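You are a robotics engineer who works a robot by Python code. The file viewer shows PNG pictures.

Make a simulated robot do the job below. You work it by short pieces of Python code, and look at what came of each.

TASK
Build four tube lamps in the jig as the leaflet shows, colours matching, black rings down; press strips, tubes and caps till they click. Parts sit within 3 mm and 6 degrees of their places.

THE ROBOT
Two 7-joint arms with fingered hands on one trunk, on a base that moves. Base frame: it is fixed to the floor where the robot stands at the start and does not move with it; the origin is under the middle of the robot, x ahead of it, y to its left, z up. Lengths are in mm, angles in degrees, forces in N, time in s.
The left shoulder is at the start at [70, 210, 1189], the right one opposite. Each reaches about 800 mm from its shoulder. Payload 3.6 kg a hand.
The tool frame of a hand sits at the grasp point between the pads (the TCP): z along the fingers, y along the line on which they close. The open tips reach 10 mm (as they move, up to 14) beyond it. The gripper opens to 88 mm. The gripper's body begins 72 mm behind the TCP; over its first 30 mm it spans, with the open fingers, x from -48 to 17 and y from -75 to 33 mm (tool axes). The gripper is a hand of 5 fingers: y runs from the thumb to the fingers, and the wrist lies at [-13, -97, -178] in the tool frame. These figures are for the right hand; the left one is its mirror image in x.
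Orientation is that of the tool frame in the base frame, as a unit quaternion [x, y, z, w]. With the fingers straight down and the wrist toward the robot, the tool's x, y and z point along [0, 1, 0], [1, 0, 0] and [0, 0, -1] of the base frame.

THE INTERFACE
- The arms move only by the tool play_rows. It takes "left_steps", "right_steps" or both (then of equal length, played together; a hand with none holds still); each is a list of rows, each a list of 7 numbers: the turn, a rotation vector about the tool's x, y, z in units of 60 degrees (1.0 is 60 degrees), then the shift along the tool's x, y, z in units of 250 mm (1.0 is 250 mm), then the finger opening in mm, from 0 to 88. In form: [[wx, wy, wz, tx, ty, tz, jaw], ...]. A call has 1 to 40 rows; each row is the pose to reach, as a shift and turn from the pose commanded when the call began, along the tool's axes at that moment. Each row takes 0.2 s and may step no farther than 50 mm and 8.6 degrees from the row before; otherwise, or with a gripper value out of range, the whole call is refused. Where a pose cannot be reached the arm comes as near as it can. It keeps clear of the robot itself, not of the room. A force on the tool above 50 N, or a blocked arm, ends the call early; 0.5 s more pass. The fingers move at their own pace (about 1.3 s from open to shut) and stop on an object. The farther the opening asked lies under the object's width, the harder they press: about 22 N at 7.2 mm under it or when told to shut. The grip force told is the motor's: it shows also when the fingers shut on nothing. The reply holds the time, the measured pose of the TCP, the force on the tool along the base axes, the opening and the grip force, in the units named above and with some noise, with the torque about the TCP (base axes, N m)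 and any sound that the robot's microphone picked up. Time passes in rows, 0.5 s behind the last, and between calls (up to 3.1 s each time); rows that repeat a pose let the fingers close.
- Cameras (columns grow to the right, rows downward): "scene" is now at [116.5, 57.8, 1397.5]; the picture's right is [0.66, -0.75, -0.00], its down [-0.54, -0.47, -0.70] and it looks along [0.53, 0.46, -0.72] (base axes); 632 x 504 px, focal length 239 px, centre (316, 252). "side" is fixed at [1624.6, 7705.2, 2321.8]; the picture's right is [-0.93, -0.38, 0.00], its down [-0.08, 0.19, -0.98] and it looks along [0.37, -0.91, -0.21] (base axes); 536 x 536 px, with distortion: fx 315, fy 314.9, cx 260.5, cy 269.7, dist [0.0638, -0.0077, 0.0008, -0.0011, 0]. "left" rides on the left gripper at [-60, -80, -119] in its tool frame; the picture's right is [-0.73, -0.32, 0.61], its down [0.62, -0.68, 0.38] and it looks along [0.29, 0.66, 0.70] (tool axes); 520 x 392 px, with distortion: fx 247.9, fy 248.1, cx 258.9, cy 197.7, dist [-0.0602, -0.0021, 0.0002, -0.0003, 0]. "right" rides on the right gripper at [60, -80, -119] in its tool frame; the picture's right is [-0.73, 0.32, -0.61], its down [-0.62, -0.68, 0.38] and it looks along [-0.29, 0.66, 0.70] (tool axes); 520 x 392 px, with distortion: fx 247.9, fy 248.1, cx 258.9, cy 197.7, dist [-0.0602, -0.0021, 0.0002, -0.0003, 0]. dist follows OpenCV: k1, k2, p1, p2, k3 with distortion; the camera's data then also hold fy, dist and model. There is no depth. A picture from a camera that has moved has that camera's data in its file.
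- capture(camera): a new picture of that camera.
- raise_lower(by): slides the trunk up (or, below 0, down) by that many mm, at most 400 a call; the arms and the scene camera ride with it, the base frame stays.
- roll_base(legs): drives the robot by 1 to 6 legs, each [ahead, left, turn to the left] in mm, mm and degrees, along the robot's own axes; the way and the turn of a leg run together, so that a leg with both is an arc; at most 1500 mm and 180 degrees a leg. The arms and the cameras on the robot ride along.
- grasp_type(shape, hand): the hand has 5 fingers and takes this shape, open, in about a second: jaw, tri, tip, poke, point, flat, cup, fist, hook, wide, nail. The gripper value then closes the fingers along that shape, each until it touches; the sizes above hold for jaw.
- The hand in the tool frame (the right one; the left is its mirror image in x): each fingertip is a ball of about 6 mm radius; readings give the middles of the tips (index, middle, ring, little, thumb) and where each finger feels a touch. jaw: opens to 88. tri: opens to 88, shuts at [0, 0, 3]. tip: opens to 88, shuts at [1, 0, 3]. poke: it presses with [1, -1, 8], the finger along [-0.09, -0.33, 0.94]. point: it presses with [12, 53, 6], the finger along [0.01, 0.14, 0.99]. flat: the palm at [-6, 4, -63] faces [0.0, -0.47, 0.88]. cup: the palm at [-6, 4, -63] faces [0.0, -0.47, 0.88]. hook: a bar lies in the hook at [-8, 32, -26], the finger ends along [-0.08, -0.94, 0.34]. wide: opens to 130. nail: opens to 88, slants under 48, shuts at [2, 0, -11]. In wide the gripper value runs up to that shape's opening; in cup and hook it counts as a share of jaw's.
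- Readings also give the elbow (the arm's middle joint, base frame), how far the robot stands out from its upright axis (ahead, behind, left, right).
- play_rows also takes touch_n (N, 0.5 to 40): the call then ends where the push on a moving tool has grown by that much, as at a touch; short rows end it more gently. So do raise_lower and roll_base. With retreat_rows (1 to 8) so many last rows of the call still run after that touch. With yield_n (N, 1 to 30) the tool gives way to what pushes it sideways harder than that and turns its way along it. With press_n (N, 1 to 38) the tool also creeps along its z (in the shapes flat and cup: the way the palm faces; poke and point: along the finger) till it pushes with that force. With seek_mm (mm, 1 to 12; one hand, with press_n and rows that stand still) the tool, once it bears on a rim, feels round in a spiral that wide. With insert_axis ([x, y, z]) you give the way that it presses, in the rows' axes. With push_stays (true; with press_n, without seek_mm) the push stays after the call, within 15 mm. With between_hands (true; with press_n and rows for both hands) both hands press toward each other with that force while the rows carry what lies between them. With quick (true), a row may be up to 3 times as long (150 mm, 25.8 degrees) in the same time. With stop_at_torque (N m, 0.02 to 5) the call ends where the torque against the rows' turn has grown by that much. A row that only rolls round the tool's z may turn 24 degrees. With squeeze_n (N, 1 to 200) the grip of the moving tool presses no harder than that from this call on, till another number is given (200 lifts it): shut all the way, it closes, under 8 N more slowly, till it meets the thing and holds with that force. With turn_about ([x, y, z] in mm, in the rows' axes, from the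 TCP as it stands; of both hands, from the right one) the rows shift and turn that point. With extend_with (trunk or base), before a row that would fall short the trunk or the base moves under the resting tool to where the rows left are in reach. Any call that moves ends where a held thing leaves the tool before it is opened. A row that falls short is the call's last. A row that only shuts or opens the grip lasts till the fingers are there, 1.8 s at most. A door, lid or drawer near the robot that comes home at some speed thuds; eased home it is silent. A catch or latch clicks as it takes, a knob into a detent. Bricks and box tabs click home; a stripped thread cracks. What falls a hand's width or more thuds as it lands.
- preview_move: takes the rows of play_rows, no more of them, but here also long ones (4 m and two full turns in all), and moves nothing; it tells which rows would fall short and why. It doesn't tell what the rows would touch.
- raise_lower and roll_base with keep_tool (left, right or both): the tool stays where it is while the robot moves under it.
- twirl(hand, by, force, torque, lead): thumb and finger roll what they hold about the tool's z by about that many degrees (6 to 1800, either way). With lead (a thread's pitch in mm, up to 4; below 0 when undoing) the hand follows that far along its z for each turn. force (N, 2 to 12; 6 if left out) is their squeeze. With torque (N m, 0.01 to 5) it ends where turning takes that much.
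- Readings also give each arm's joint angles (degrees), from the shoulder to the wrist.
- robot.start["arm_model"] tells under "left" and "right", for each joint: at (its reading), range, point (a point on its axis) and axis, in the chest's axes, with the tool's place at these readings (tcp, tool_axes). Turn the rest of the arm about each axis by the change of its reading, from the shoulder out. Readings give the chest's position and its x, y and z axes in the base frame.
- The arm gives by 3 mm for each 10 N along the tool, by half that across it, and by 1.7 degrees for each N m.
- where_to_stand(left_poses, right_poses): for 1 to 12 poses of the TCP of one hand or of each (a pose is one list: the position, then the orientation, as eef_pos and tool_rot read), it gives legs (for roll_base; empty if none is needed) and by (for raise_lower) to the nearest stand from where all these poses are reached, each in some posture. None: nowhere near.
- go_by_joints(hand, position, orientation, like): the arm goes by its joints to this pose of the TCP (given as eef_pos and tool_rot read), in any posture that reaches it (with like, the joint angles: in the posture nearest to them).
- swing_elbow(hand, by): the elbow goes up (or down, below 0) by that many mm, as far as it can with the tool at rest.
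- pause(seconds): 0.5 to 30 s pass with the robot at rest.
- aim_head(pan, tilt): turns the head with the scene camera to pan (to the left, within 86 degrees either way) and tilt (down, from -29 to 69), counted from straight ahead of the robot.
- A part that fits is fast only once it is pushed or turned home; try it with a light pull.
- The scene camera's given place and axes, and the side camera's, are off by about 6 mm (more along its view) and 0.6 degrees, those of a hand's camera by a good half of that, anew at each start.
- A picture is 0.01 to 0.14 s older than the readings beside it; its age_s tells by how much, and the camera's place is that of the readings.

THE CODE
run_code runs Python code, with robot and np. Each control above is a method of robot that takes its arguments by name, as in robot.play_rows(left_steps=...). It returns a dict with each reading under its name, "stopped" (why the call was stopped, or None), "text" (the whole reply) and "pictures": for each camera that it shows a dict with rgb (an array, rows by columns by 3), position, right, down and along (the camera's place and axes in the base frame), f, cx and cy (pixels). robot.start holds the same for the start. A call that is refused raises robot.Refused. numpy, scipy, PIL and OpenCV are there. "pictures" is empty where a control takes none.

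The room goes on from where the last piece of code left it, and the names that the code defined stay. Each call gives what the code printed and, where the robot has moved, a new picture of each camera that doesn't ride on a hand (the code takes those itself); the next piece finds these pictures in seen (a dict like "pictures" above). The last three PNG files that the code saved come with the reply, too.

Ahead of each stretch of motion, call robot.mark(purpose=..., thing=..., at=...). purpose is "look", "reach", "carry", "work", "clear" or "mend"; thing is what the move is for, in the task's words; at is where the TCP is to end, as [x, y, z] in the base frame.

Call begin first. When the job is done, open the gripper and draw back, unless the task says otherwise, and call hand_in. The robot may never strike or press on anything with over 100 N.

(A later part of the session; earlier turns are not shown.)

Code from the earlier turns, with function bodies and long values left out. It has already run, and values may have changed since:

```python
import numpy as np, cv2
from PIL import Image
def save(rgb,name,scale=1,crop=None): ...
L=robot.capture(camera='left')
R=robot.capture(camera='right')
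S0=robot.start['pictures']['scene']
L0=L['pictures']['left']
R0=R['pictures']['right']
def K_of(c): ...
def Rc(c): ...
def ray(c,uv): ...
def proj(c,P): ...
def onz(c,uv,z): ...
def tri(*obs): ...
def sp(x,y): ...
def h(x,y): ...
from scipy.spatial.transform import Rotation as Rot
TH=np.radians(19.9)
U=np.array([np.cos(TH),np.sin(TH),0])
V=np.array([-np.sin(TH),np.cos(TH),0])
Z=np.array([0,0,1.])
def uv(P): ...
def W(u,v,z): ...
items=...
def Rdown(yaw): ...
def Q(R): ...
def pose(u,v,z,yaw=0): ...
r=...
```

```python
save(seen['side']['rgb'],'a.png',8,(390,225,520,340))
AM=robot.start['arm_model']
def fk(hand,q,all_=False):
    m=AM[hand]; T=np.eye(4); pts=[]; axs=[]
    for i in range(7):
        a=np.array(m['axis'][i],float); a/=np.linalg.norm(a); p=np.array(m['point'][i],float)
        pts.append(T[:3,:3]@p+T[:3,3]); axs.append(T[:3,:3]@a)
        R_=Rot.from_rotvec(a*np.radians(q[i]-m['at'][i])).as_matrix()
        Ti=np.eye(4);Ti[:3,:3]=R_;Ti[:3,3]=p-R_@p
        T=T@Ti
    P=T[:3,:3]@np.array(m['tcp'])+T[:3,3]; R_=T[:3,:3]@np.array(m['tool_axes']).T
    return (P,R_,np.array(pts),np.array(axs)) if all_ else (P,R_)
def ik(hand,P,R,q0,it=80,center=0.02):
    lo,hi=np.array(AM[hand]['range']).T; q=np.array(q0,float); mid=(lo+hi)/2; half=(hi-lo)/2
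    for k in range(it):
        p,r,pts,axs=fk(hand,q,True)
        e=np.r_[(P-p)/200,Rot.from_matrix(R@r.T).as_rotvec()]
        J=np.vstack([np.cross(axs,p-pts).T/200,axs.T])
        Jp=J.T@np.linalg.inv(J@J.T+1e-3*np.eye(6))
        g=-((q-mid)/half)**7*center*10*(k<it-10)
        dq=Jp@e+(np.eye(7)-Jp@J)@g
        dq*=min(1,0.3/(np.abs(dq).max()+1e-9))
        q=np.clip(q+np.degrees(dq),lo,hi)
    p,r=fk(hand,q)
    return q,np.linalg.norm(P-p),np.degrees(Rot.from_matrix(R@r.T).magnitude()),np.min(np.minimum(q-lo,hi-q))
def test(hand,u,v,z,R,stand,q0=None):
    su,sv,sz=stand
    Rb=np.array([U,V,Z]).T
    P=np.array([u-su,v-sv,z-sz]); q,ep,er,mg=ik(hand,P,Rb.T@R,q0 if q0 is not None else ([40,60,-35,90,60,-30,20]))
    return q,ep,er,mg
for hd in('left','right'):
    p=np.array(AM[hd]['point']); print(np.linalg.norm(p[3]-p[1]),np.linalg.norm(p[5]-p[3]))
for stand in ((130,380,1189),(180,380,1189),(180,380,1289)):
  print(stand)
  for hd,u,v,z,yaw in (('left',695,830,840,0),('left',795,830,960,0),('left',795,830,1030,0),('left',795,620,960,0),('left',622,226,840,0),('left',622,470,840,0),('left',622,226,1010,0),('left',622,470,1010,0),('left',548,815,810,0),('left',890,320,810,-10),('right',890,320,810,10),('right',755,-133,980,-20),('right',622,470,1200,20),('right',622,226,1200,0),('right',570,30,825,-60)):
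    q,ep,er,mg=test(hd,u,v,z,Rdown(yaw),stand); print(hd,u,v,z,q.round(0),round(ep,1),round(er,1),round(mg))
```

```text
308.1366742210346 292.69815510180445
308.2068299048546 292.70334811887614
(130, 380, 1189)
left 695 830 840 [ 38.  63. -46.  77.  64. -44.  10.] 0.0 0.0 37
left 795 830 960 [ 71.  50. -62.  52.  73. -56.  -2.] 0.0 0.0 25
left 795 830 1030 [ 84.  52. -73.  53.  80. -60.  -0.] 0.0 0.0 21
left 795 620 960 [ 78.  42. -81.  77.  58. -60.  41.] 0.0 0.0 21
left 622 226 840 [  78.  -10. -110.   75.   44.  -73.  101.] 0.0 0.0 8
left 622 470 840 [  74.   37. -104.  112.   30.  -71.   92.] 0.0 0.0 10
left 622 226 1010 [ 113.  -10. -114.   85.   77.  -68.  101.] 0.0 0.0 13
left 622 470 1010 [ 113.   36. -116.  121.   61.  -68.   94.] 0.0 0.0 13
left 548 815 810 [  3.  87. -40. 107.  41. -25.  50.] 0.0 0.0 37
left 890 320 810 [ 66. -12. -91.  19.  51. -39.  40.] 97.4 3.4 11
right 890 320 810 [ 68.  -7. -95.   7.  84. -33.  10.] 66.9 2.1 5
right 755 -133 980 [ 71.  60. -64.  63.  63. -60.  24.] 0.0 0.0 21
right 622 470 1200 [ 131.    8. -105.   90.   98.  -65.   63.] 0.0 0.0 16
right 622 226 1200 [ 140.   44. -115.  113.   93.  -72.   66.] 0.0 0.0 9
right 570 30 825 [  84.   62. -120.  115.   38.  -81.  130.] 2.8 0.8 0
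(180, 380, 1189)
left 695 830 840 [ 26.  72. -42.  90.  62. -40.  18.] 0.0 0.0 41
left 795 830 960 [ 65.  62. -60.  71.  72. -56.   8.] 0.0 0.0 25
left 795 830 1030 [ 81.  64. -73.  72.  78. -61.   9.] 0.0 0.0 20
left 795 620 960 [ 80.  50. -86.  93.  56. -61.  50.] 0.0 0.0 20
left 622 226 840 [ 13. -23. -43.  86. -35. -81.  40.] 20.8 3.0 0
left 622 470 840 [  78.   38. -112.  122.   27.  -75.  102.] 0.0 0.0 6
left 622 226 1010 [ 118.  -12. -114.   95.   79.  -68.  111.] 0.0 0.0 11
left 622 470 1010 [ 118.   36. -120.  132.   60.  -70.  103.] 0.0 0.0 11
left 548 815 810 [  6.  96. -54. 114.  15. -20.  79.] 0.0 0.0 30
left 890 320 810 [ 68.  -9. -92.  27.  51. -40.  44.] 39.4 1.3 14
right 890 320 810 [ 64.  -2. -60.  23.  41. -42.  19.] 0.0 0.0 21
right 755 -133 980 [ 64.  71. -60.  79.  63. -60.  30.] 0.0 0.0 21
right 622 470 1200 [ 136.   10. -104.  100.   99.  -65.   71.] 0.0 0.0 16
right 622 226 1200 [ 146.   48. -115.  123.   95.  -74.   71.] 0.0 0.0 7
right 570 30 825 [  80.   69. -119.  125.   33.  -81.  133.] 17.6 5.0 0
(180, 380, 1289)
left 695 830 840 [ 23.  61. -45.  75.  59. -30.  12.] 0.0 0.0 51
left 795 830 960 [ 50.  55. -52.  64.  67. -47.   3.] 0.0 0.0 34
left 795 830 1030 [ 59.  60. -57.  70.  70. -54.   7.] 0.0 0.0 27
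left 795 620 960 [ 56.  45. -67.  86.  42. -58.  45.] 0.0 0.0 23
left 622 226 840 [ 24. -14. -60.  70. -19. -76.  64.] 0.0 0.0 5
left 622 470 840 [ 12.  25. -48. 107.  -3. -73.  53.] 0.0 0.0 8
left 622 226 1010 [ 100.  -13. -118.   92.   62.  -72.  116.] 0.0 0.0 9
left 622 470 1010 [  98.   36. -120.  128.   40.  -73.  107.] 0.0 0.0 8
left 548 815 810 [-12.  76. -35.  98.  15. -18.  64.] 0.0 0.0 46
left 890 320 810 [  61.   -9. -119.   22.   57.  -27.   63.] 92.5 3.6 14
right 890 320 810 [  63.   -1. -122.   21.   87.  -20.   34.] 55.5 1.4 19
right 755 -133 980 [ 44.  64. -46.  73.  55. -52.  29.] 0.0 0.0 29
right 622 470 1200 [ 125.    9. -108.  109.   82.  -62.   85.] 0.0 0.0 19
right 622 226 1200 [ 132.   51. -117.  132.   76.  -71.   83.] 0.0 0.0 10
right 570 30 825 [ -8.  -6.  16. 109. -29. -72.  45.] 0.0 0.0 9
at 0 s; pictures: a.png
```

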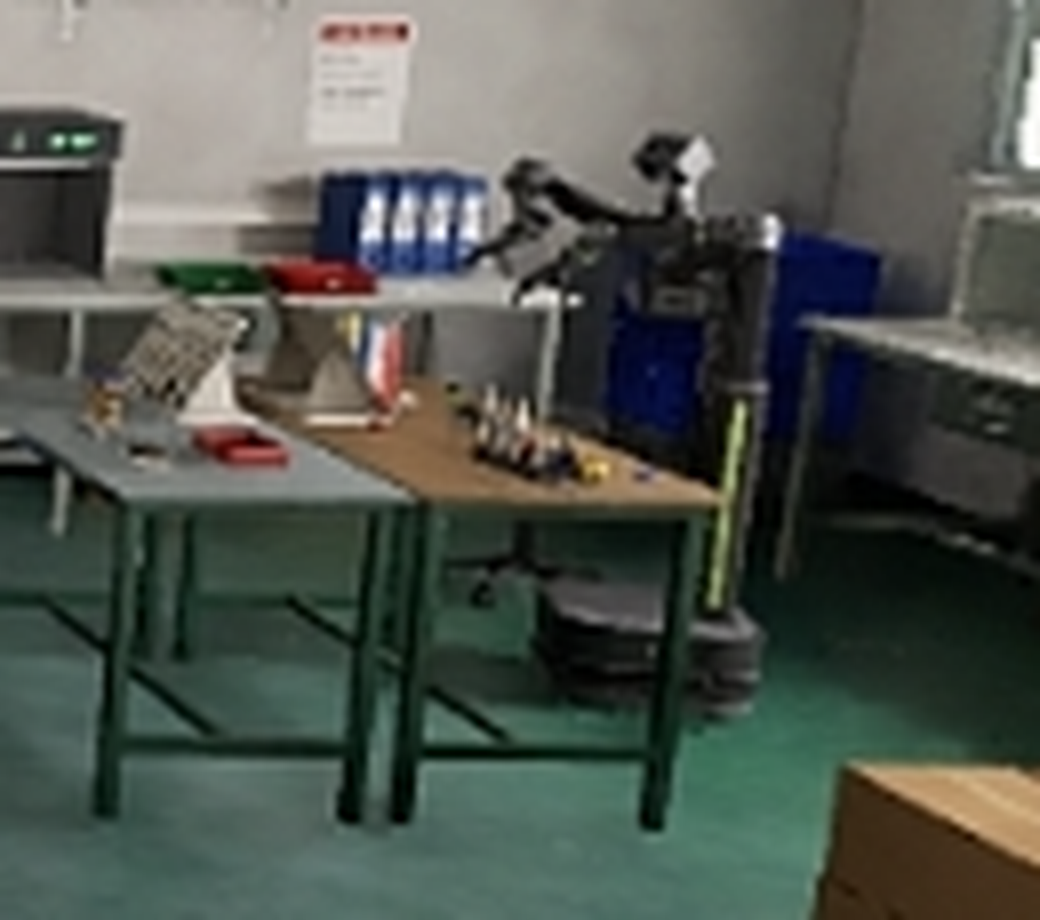

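```python
robot.mark(purpose="reach",thing="jig and parts on the table",at=W(525,780,1114).tolist())
r=robot.roll_base(legs=[[80.6,381.1,19.8]])
print(r['text'])
r=robot.aim_head(pan=5,tilt=50)
print(r['text'])
ST=r
```

```text
time: 3.1
left_eef_pos: [224.7, 918.9, 1113.3]
left_tool_rot: [0.571, 0.821, -0.001, 0.001]
left_wrist_force: [0.4, 0.4, 0.8]
left_wrist_torque: [-0.02, 0.01, 0.0]
left_opening: 87.6
left_grip_force: 0.1
left_shape: jaw
left_fingertips: [[-4.8, 49.4, 1.6], [8.9, 50.0, 2.6], [22.7, 49.8, -0.3], [36.2, 48.0, -15.9], [0.4, -49.5, 0.7]]
left_joint angles: [40.6, 120.1, -35.4, 125.6, 101.2, -49.0, 20.8]
left_elbow: [-159.1, 842.7, 1310.2]
right_eef_pos: [423.0, 553.2, 1100.1]
right_tool_rot: [0.571, 0.821, -0.001, 0.0]
right_wrist_force: [0.5, -0.3, -0.4]
right_wrist_torque: [-0.02, -0.01, 0.01]
right_opening: 87.5
right_grip_force: 0.0
right_shape: jaw
right_fingertips: [[5.3, 49.1, 2.0], [-9.6, 50.1, 3.6], [-23.3, 50.1, -0.1], [-35.8, 48.2, -16.5], [0.5, -50.6, 1.9]]
right_joint angles: [120.5, 20.8, -101.7, 119.2, 77.7, -80.9, 100.1]
right_elbow: [423.2, 229.6, 1336.6]
trunk travel left (down, up): [-725.0, 215.0]
robot x, y, heading: [13.5, 388.8, 20.4]
stands out: [506.0, 267.0, 558.0, 350.0]
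chest position: [14.6, 393.2, 1188.8]
chest axes: [[0.9373, 0.3485, -0.002], [-0.3485, 0.9373, -0.0023], [0.0011, 0.0028, 1.0]]
head pan, tilt: [41.1, 45.6]
time: 4.5
left_eef_pos: [224.9, 918.2, 1113.7]
left_tool_rot: [0.571, 0.821, -0.001, 0.001]
left_wrist_force: [0.7, 0.3, 0.2]
left_wrist_torque: [0.01, 0.0, -0.04]
left_opening: 87.6
left_grip_force: 0.1
left_shape: jaw
left_fingertips: [[-4.8, 49.4, 1.6], [8.9, 50.0, 2.6], [22.7, 49.8, -0.3], [36.2, 48.0, -15.9], [0.4, -49.5, 0.7]]
left_joint angles: [40.6, 120.1, -35.4, 125.7, 101.2, -49.0, 20.8]
left_elbow: [-159.1, 842.7, 1310.2]
right_eef_pos: [424.8, 552.6, 1100.8]
right_tool_rot: [0.571, 0.821, -0.001, 0.0]
right_wrist_force: [0.5, -0.2, 0.0]
right_wrist_torque: [0.0, 0.02, 0.0]
right_opening: 87.5
right_grip_force: 0.1
right_shape: jaw
right_fingertips: [[5.3, 49.1, 2.0], [-9.6, 50.1, 3.6], [-23.3, 50.1, -0.1], [-35.8, 48.2, -16.5], [0.5, -50.6, 1.9]]
right_joint angles: [120.5, 20.8, -101.7, 119.2, 77.7, -80.9, 100.1]
right_elbow: [423.2, 229.6, 1336.6]
trunk travel left (down, up): [-725.0, 215.0]
robot x, y, heading: [13.5, 388.8, 20.4]
stands out: [506.0, 267.0, 557.0, 351.0]
chest position: [14.0, 391.8, 1189.6]
chest axes: [[0.9373, 0.3485, -0.0018], [-0.3485, 0.9373, -0.0014], [0.0012, 0.0019, 1.0]]
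head pan, tilt: [5.0, 50.0]
at 5 s; pictures: scene, side
```

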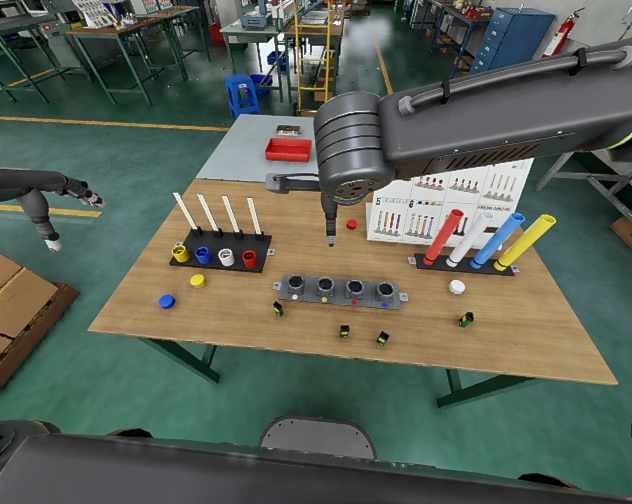

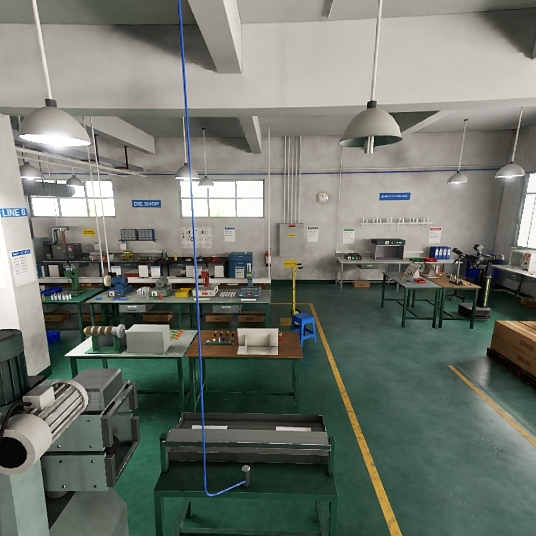

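```python
PICS={}
def cap(cam,name=None,n=6):
    ps=[robot.capture(camera=cam)['pictures'][cam] for _ in range(n)]
    c=dict(ps[-1]); c['rgb']=np.mean([p['rgb'].astype(np.float32) for p in ps],0)
    for k in('position','right','down','along'): c[k]=np.mean([p[k] for p in ps],0)
    c['sd']=np.std([p['position'] for p in ps],0); c['cam']=cam
    c['nz']=np.std([p['rgb'].astype(np.float32) for p in ps],0).mean()
    if name: PICS[name]=c
    return c
S0['cam']='scene';L0['cam']='left';R0['cam']='right'
PICS.update(S0=S0,L0=L0,R0=R0)
S1=cap('scene','S1');L1=cap('left','L1');R1=cap('right','R1')
for c in(S1,L1,R1): print(c['position'],c['sd'],c['nz'])
save(S1['rgb'],'a.png',3.6,(140,170,570,370))
save(L1['rgb'],'b.png',2.5)
save(R1['rgb'],'c.png',2.5)
```

```text
[ 133.6  444.6 1391.2] [0. 0. 0.] 0.66230065
[ 171.   833.9 1233.4] [0. 0. 0.] 3.323458
[ 328.8  580.5 1219.1] [0. 0. 0.] 4.7574244
at 5 s; pictures: a.png, b.png, c.png
```

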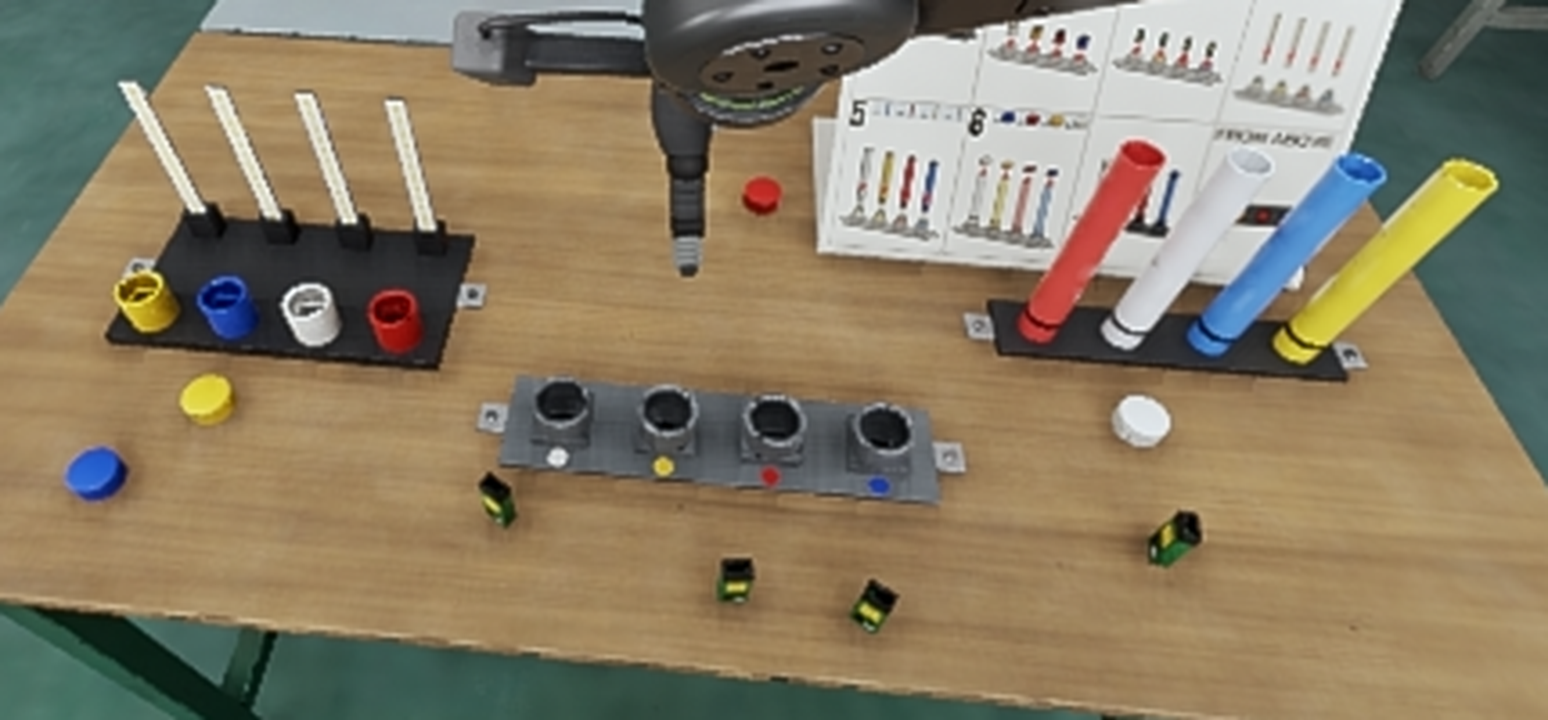

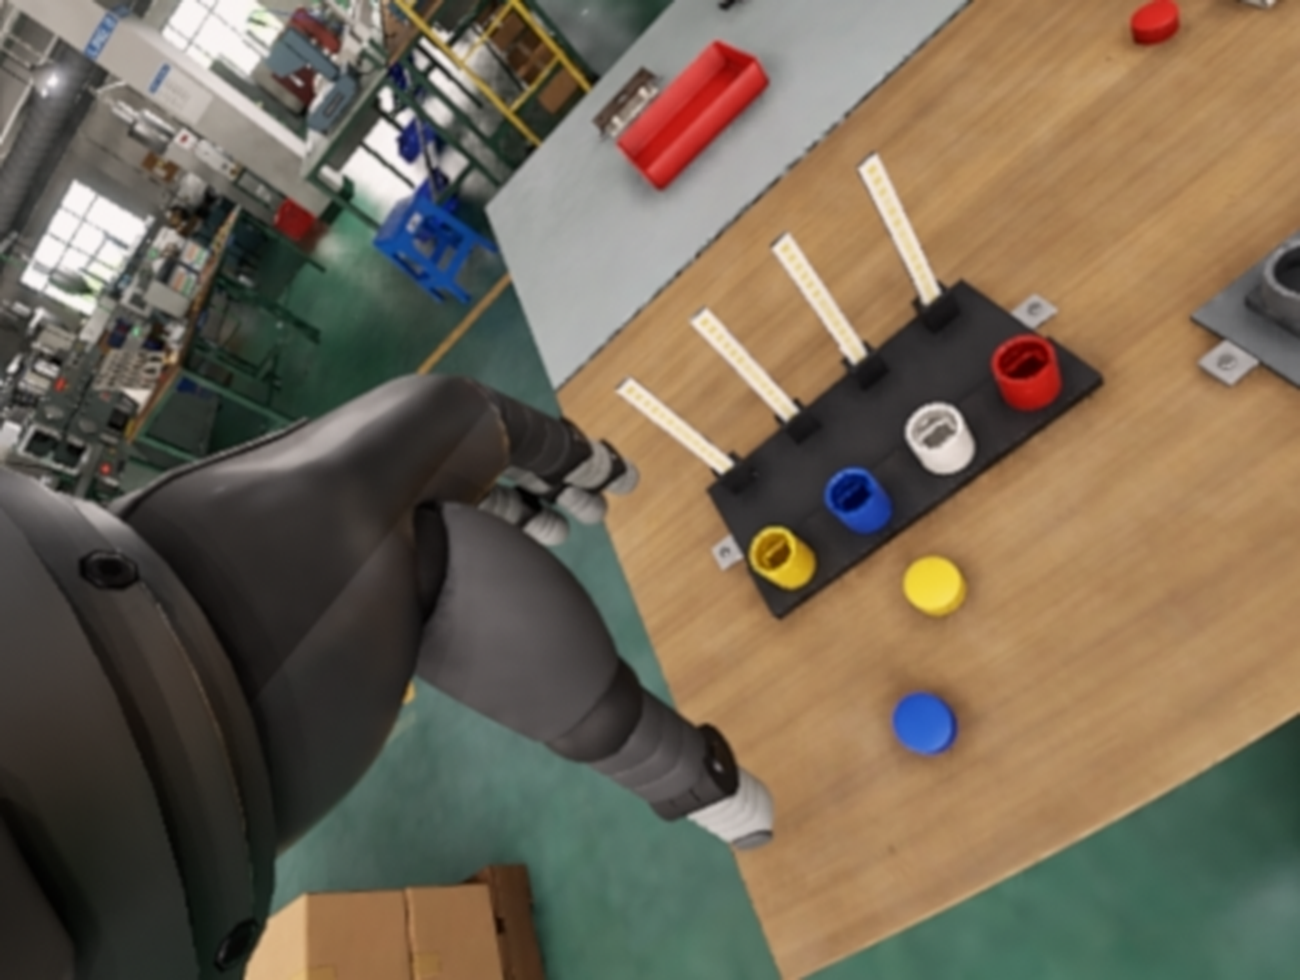

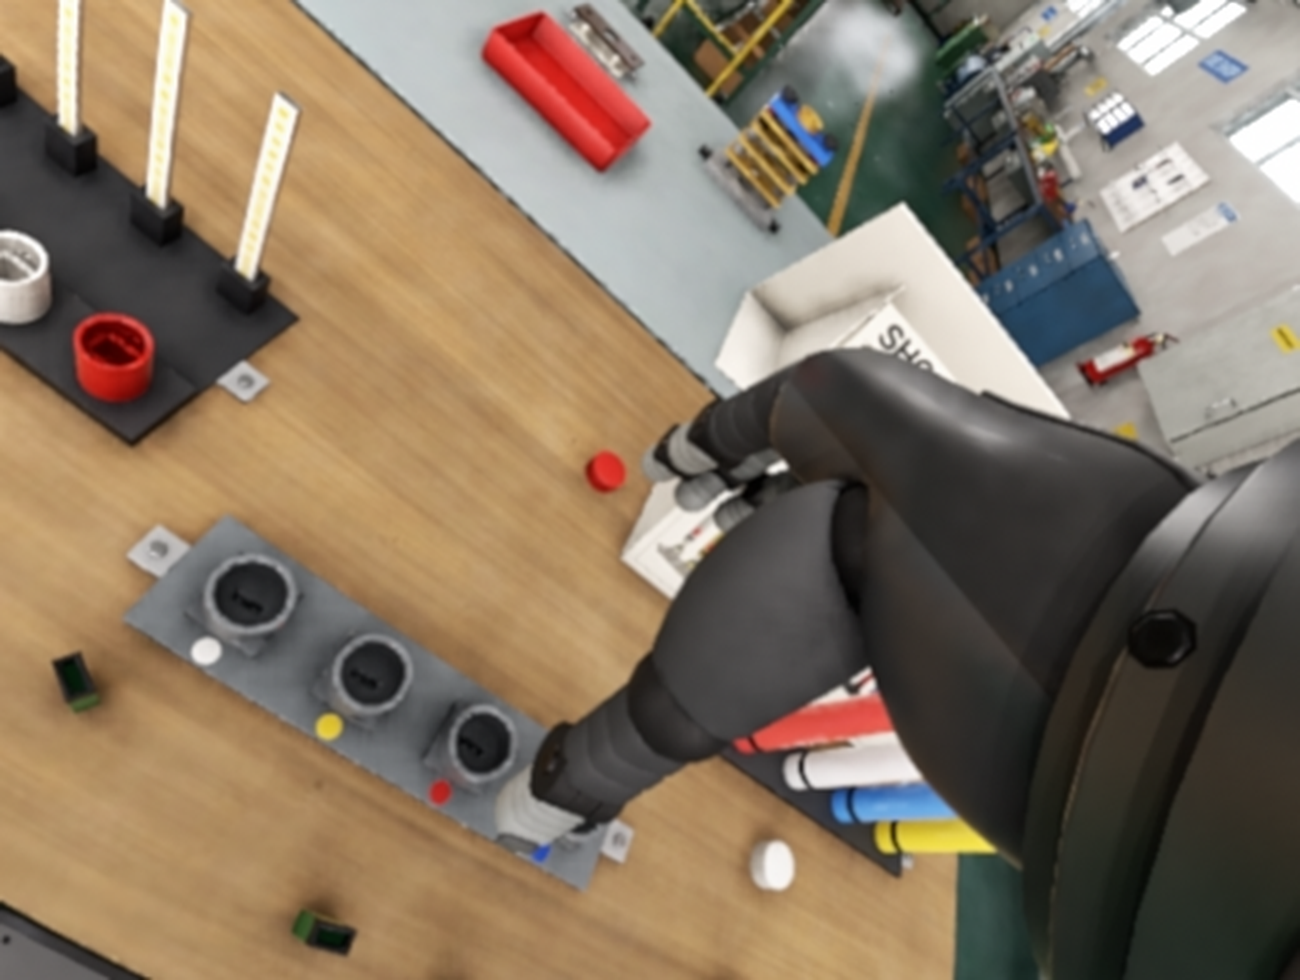

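```python
def enh(rgb,gamma=1.0,sharp=0.8,sig=1.0):
    x=np.asarray(rgb,np.float32)
    x=x+sharp*(x-cv2.GaussianBlur(x,(0,0),sig))
    return 255*np.clip(x/255,0,1)**gamma
R1=cap('right','R1',24);L1=cap('left','L1',24)
save(enh(R1['rgb'],0.55,1.2),'a.png',7,(40,195,230,345))
save(enh(L1['rgb'],0.8,1.5),'b.png',9,(290,120,440,245))
save(enh(R1['rgb'],0.7,1.2),'c.png',9,(0,60,130,180))
```

```text
at 5 s; pictures: a.png, b.png, c.png
```

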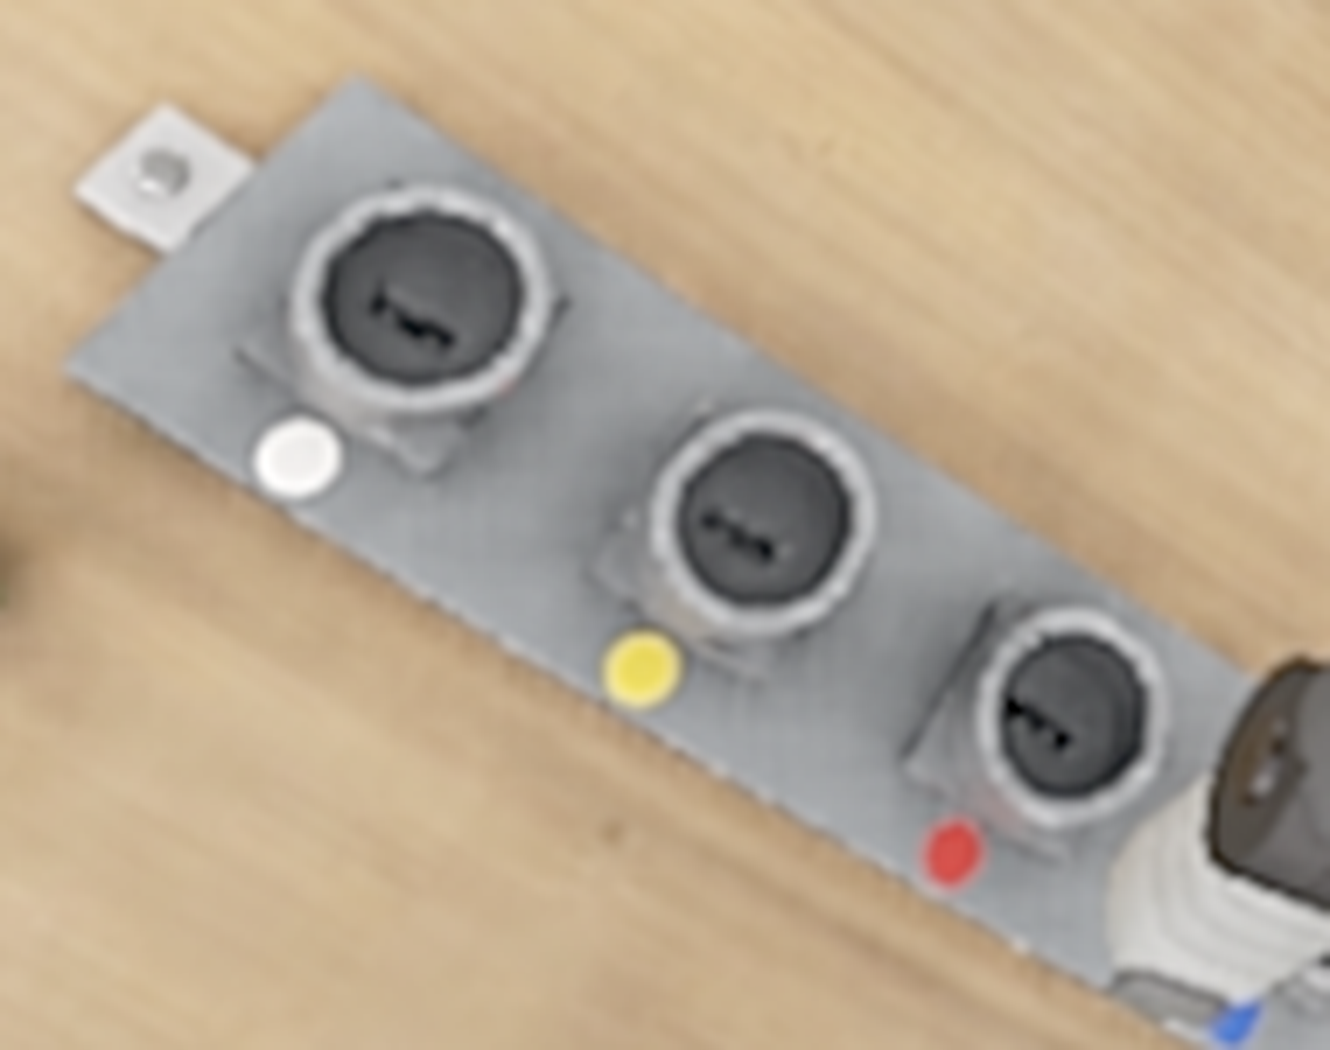

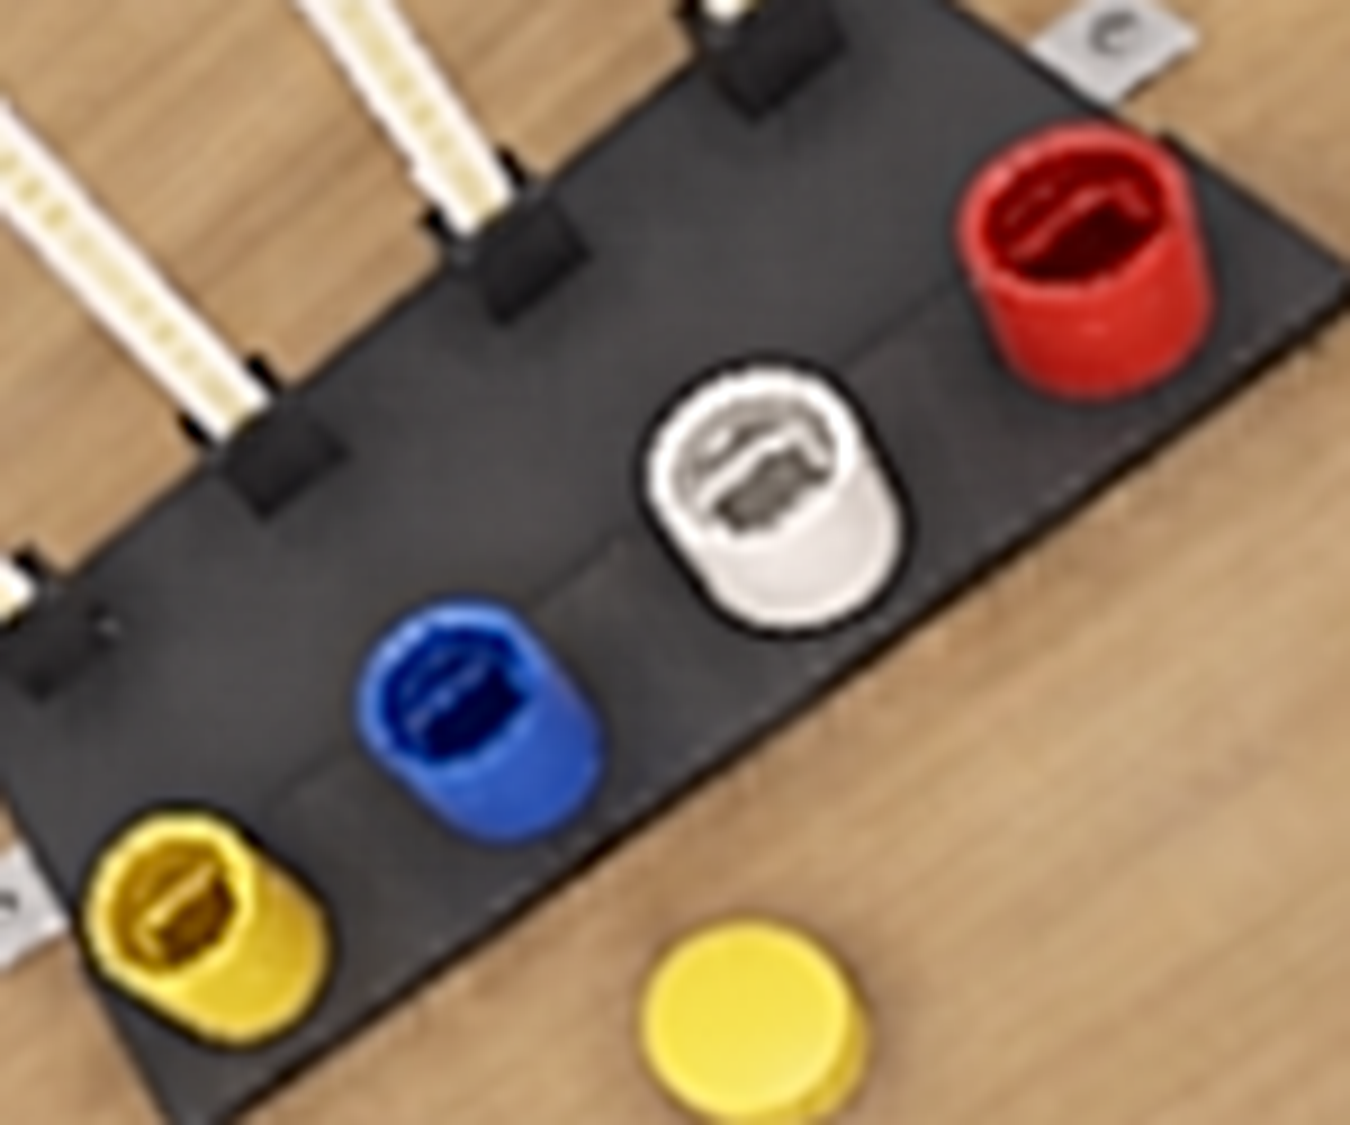

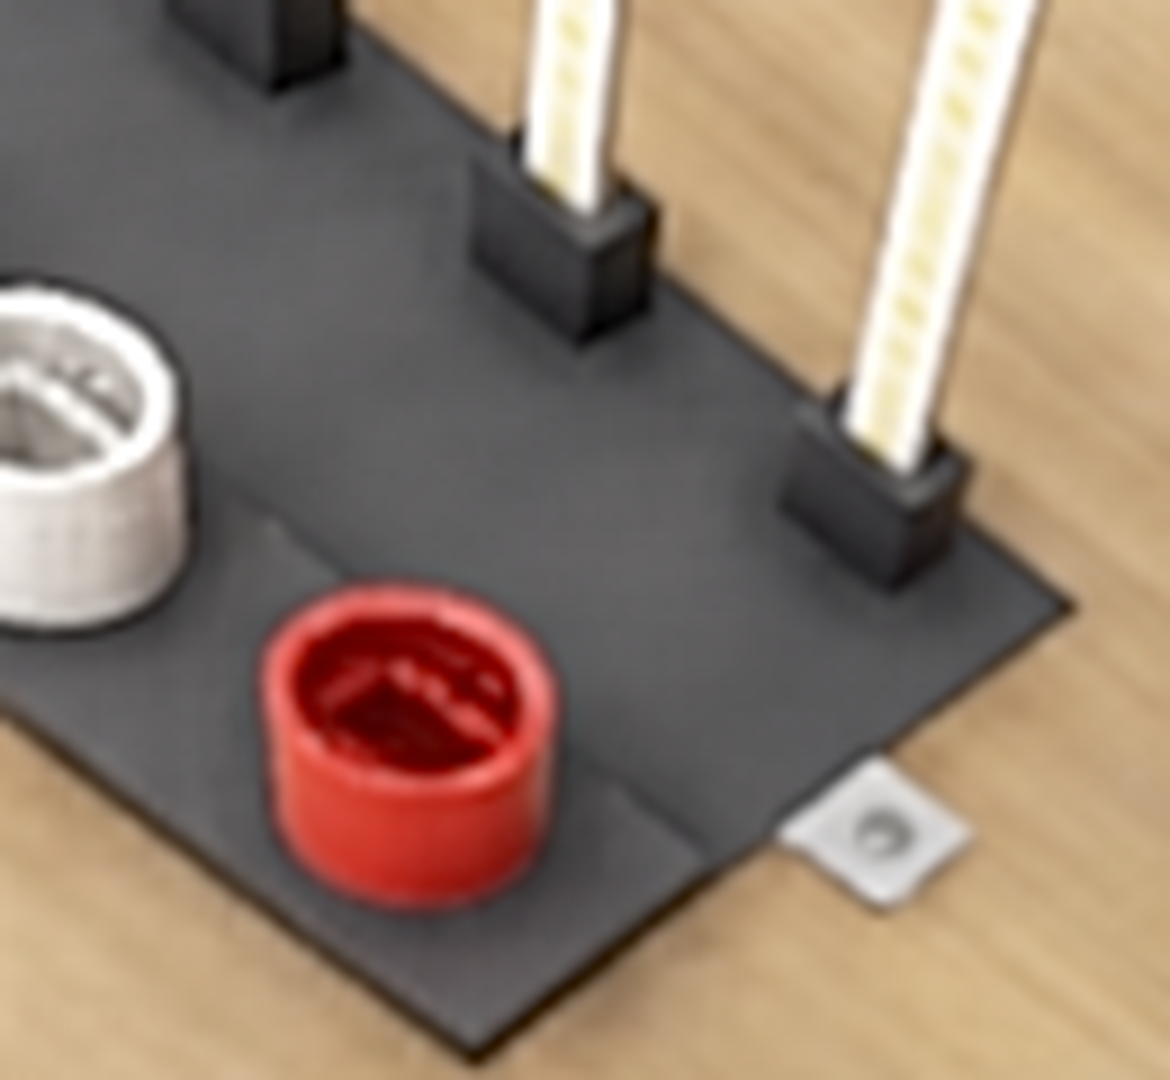

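```python
from PIL import ImageDraw
CAL={k:np.zeros(6) for k in('scene','left','right')}
def cc(c,cal=None):
    """camera with mount correction (cam axes: rotvec deg, shift mm)"""
    x=CAL[c['cam']] if cal is None else cal
    R_=Rc(c); d=dict(c); R2=R_@Rot.from_rotvec(np.radians(x[:3])).as_matrix()
    d['position']=np.array(c['position'])+R_@x[3:6]
    d['right'],d['down'],d['along']=R2.T
    return d
def projf(c,P):
    K,d=K_of(c); Q_=(np.asarray(P,float)-c['position'])@Rc(c)
    z=np.maximum(Q_[...,2],1e-3); x=Q_[...,0]/z; y=Q_[...,1]/z; r2=np.minimum(x*x+y*y,4)
    k=1+d[0]*r2+d[1]*r2*r2
    xd=x*k+2*d[2]*x*y+d[3]*(r2+2*x*x); yd=y*k+d[2]*(r2+2*y*y)+2*d[3]*x*y
    return np.stack([K[0,0]*xd+K[0,2],K[1,1]*yd+K[1,2]],-1)
def Wv(p): p=np.asarray(p,float); return p[...,0:1]*U+p[...,1:2]*V+p[...,2:3]*Z
def rect(c,u0,v0,z,hu,hv,res,img=None):
    us=u0+np.arange(hu,-hu-1e-6,-res); vs=v0+np.arange(hv,-hv-1e-6,-res)
    uu,vv=np.meshgrid(us,vs,indexing='ij')
    p=projf(c,Wv(np.stack([uu,vv,np.full_like(uu,z)],-1))).astype(np.float32)
    im=cv2.remap(np.asarray(c['rgb'] if img is None else img,np.float32),p[...,0],p[...,1],cv2.INTER_CUBIC)
    return np.clip(im,0,255),uu,vv
def grid(im,u0,v0,hu,hv,res,step):
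    I=Image.fromarray(np.clip(im,0,255).astype(np.uint8)); D=ImageDraw.Draw(I,'RGBA')
    for u in np.arange(np.ceil((u0-hu)/step)*step,u0+hu,step):
        y=(u0+hu-u)/res; D.line([0,y,I.width,y],fill=(0,255,255,60)); D.text((2,y-10),'%g'%u,fill=(0,255,255,255))
    for v in np.arange(np.ceil((v0-hv)/step)*step,v0+hv,step):
        x=(v0+hv-v)/res; D.line([x,0,x,I.height],fill=(0,255,255,60)); D.text((x+2,2),'%g'%v,fill=(0,255,255,255))
    return np.array(I)
def topv(c,u0,v0,z,hu,hv,res,step=50,img=None): return grid(rect(cc(c),u0,v0,z,hu,hv,res,img)[0],u0,v0,hu,hv,res,step)
ims=[topv(PICS[n],680,370,803,170,580,0.75) for n in('S0','S1','L0','L1','R0','R1')]
save(np.vstack(ims[:2]),'a.png');save(np.vstack(ims[2:4]),'b.png');save(np.vstack(ims[4:]),'c.png')
```

```text
at 5 s; pictures: a.png, b.png, c.png
```

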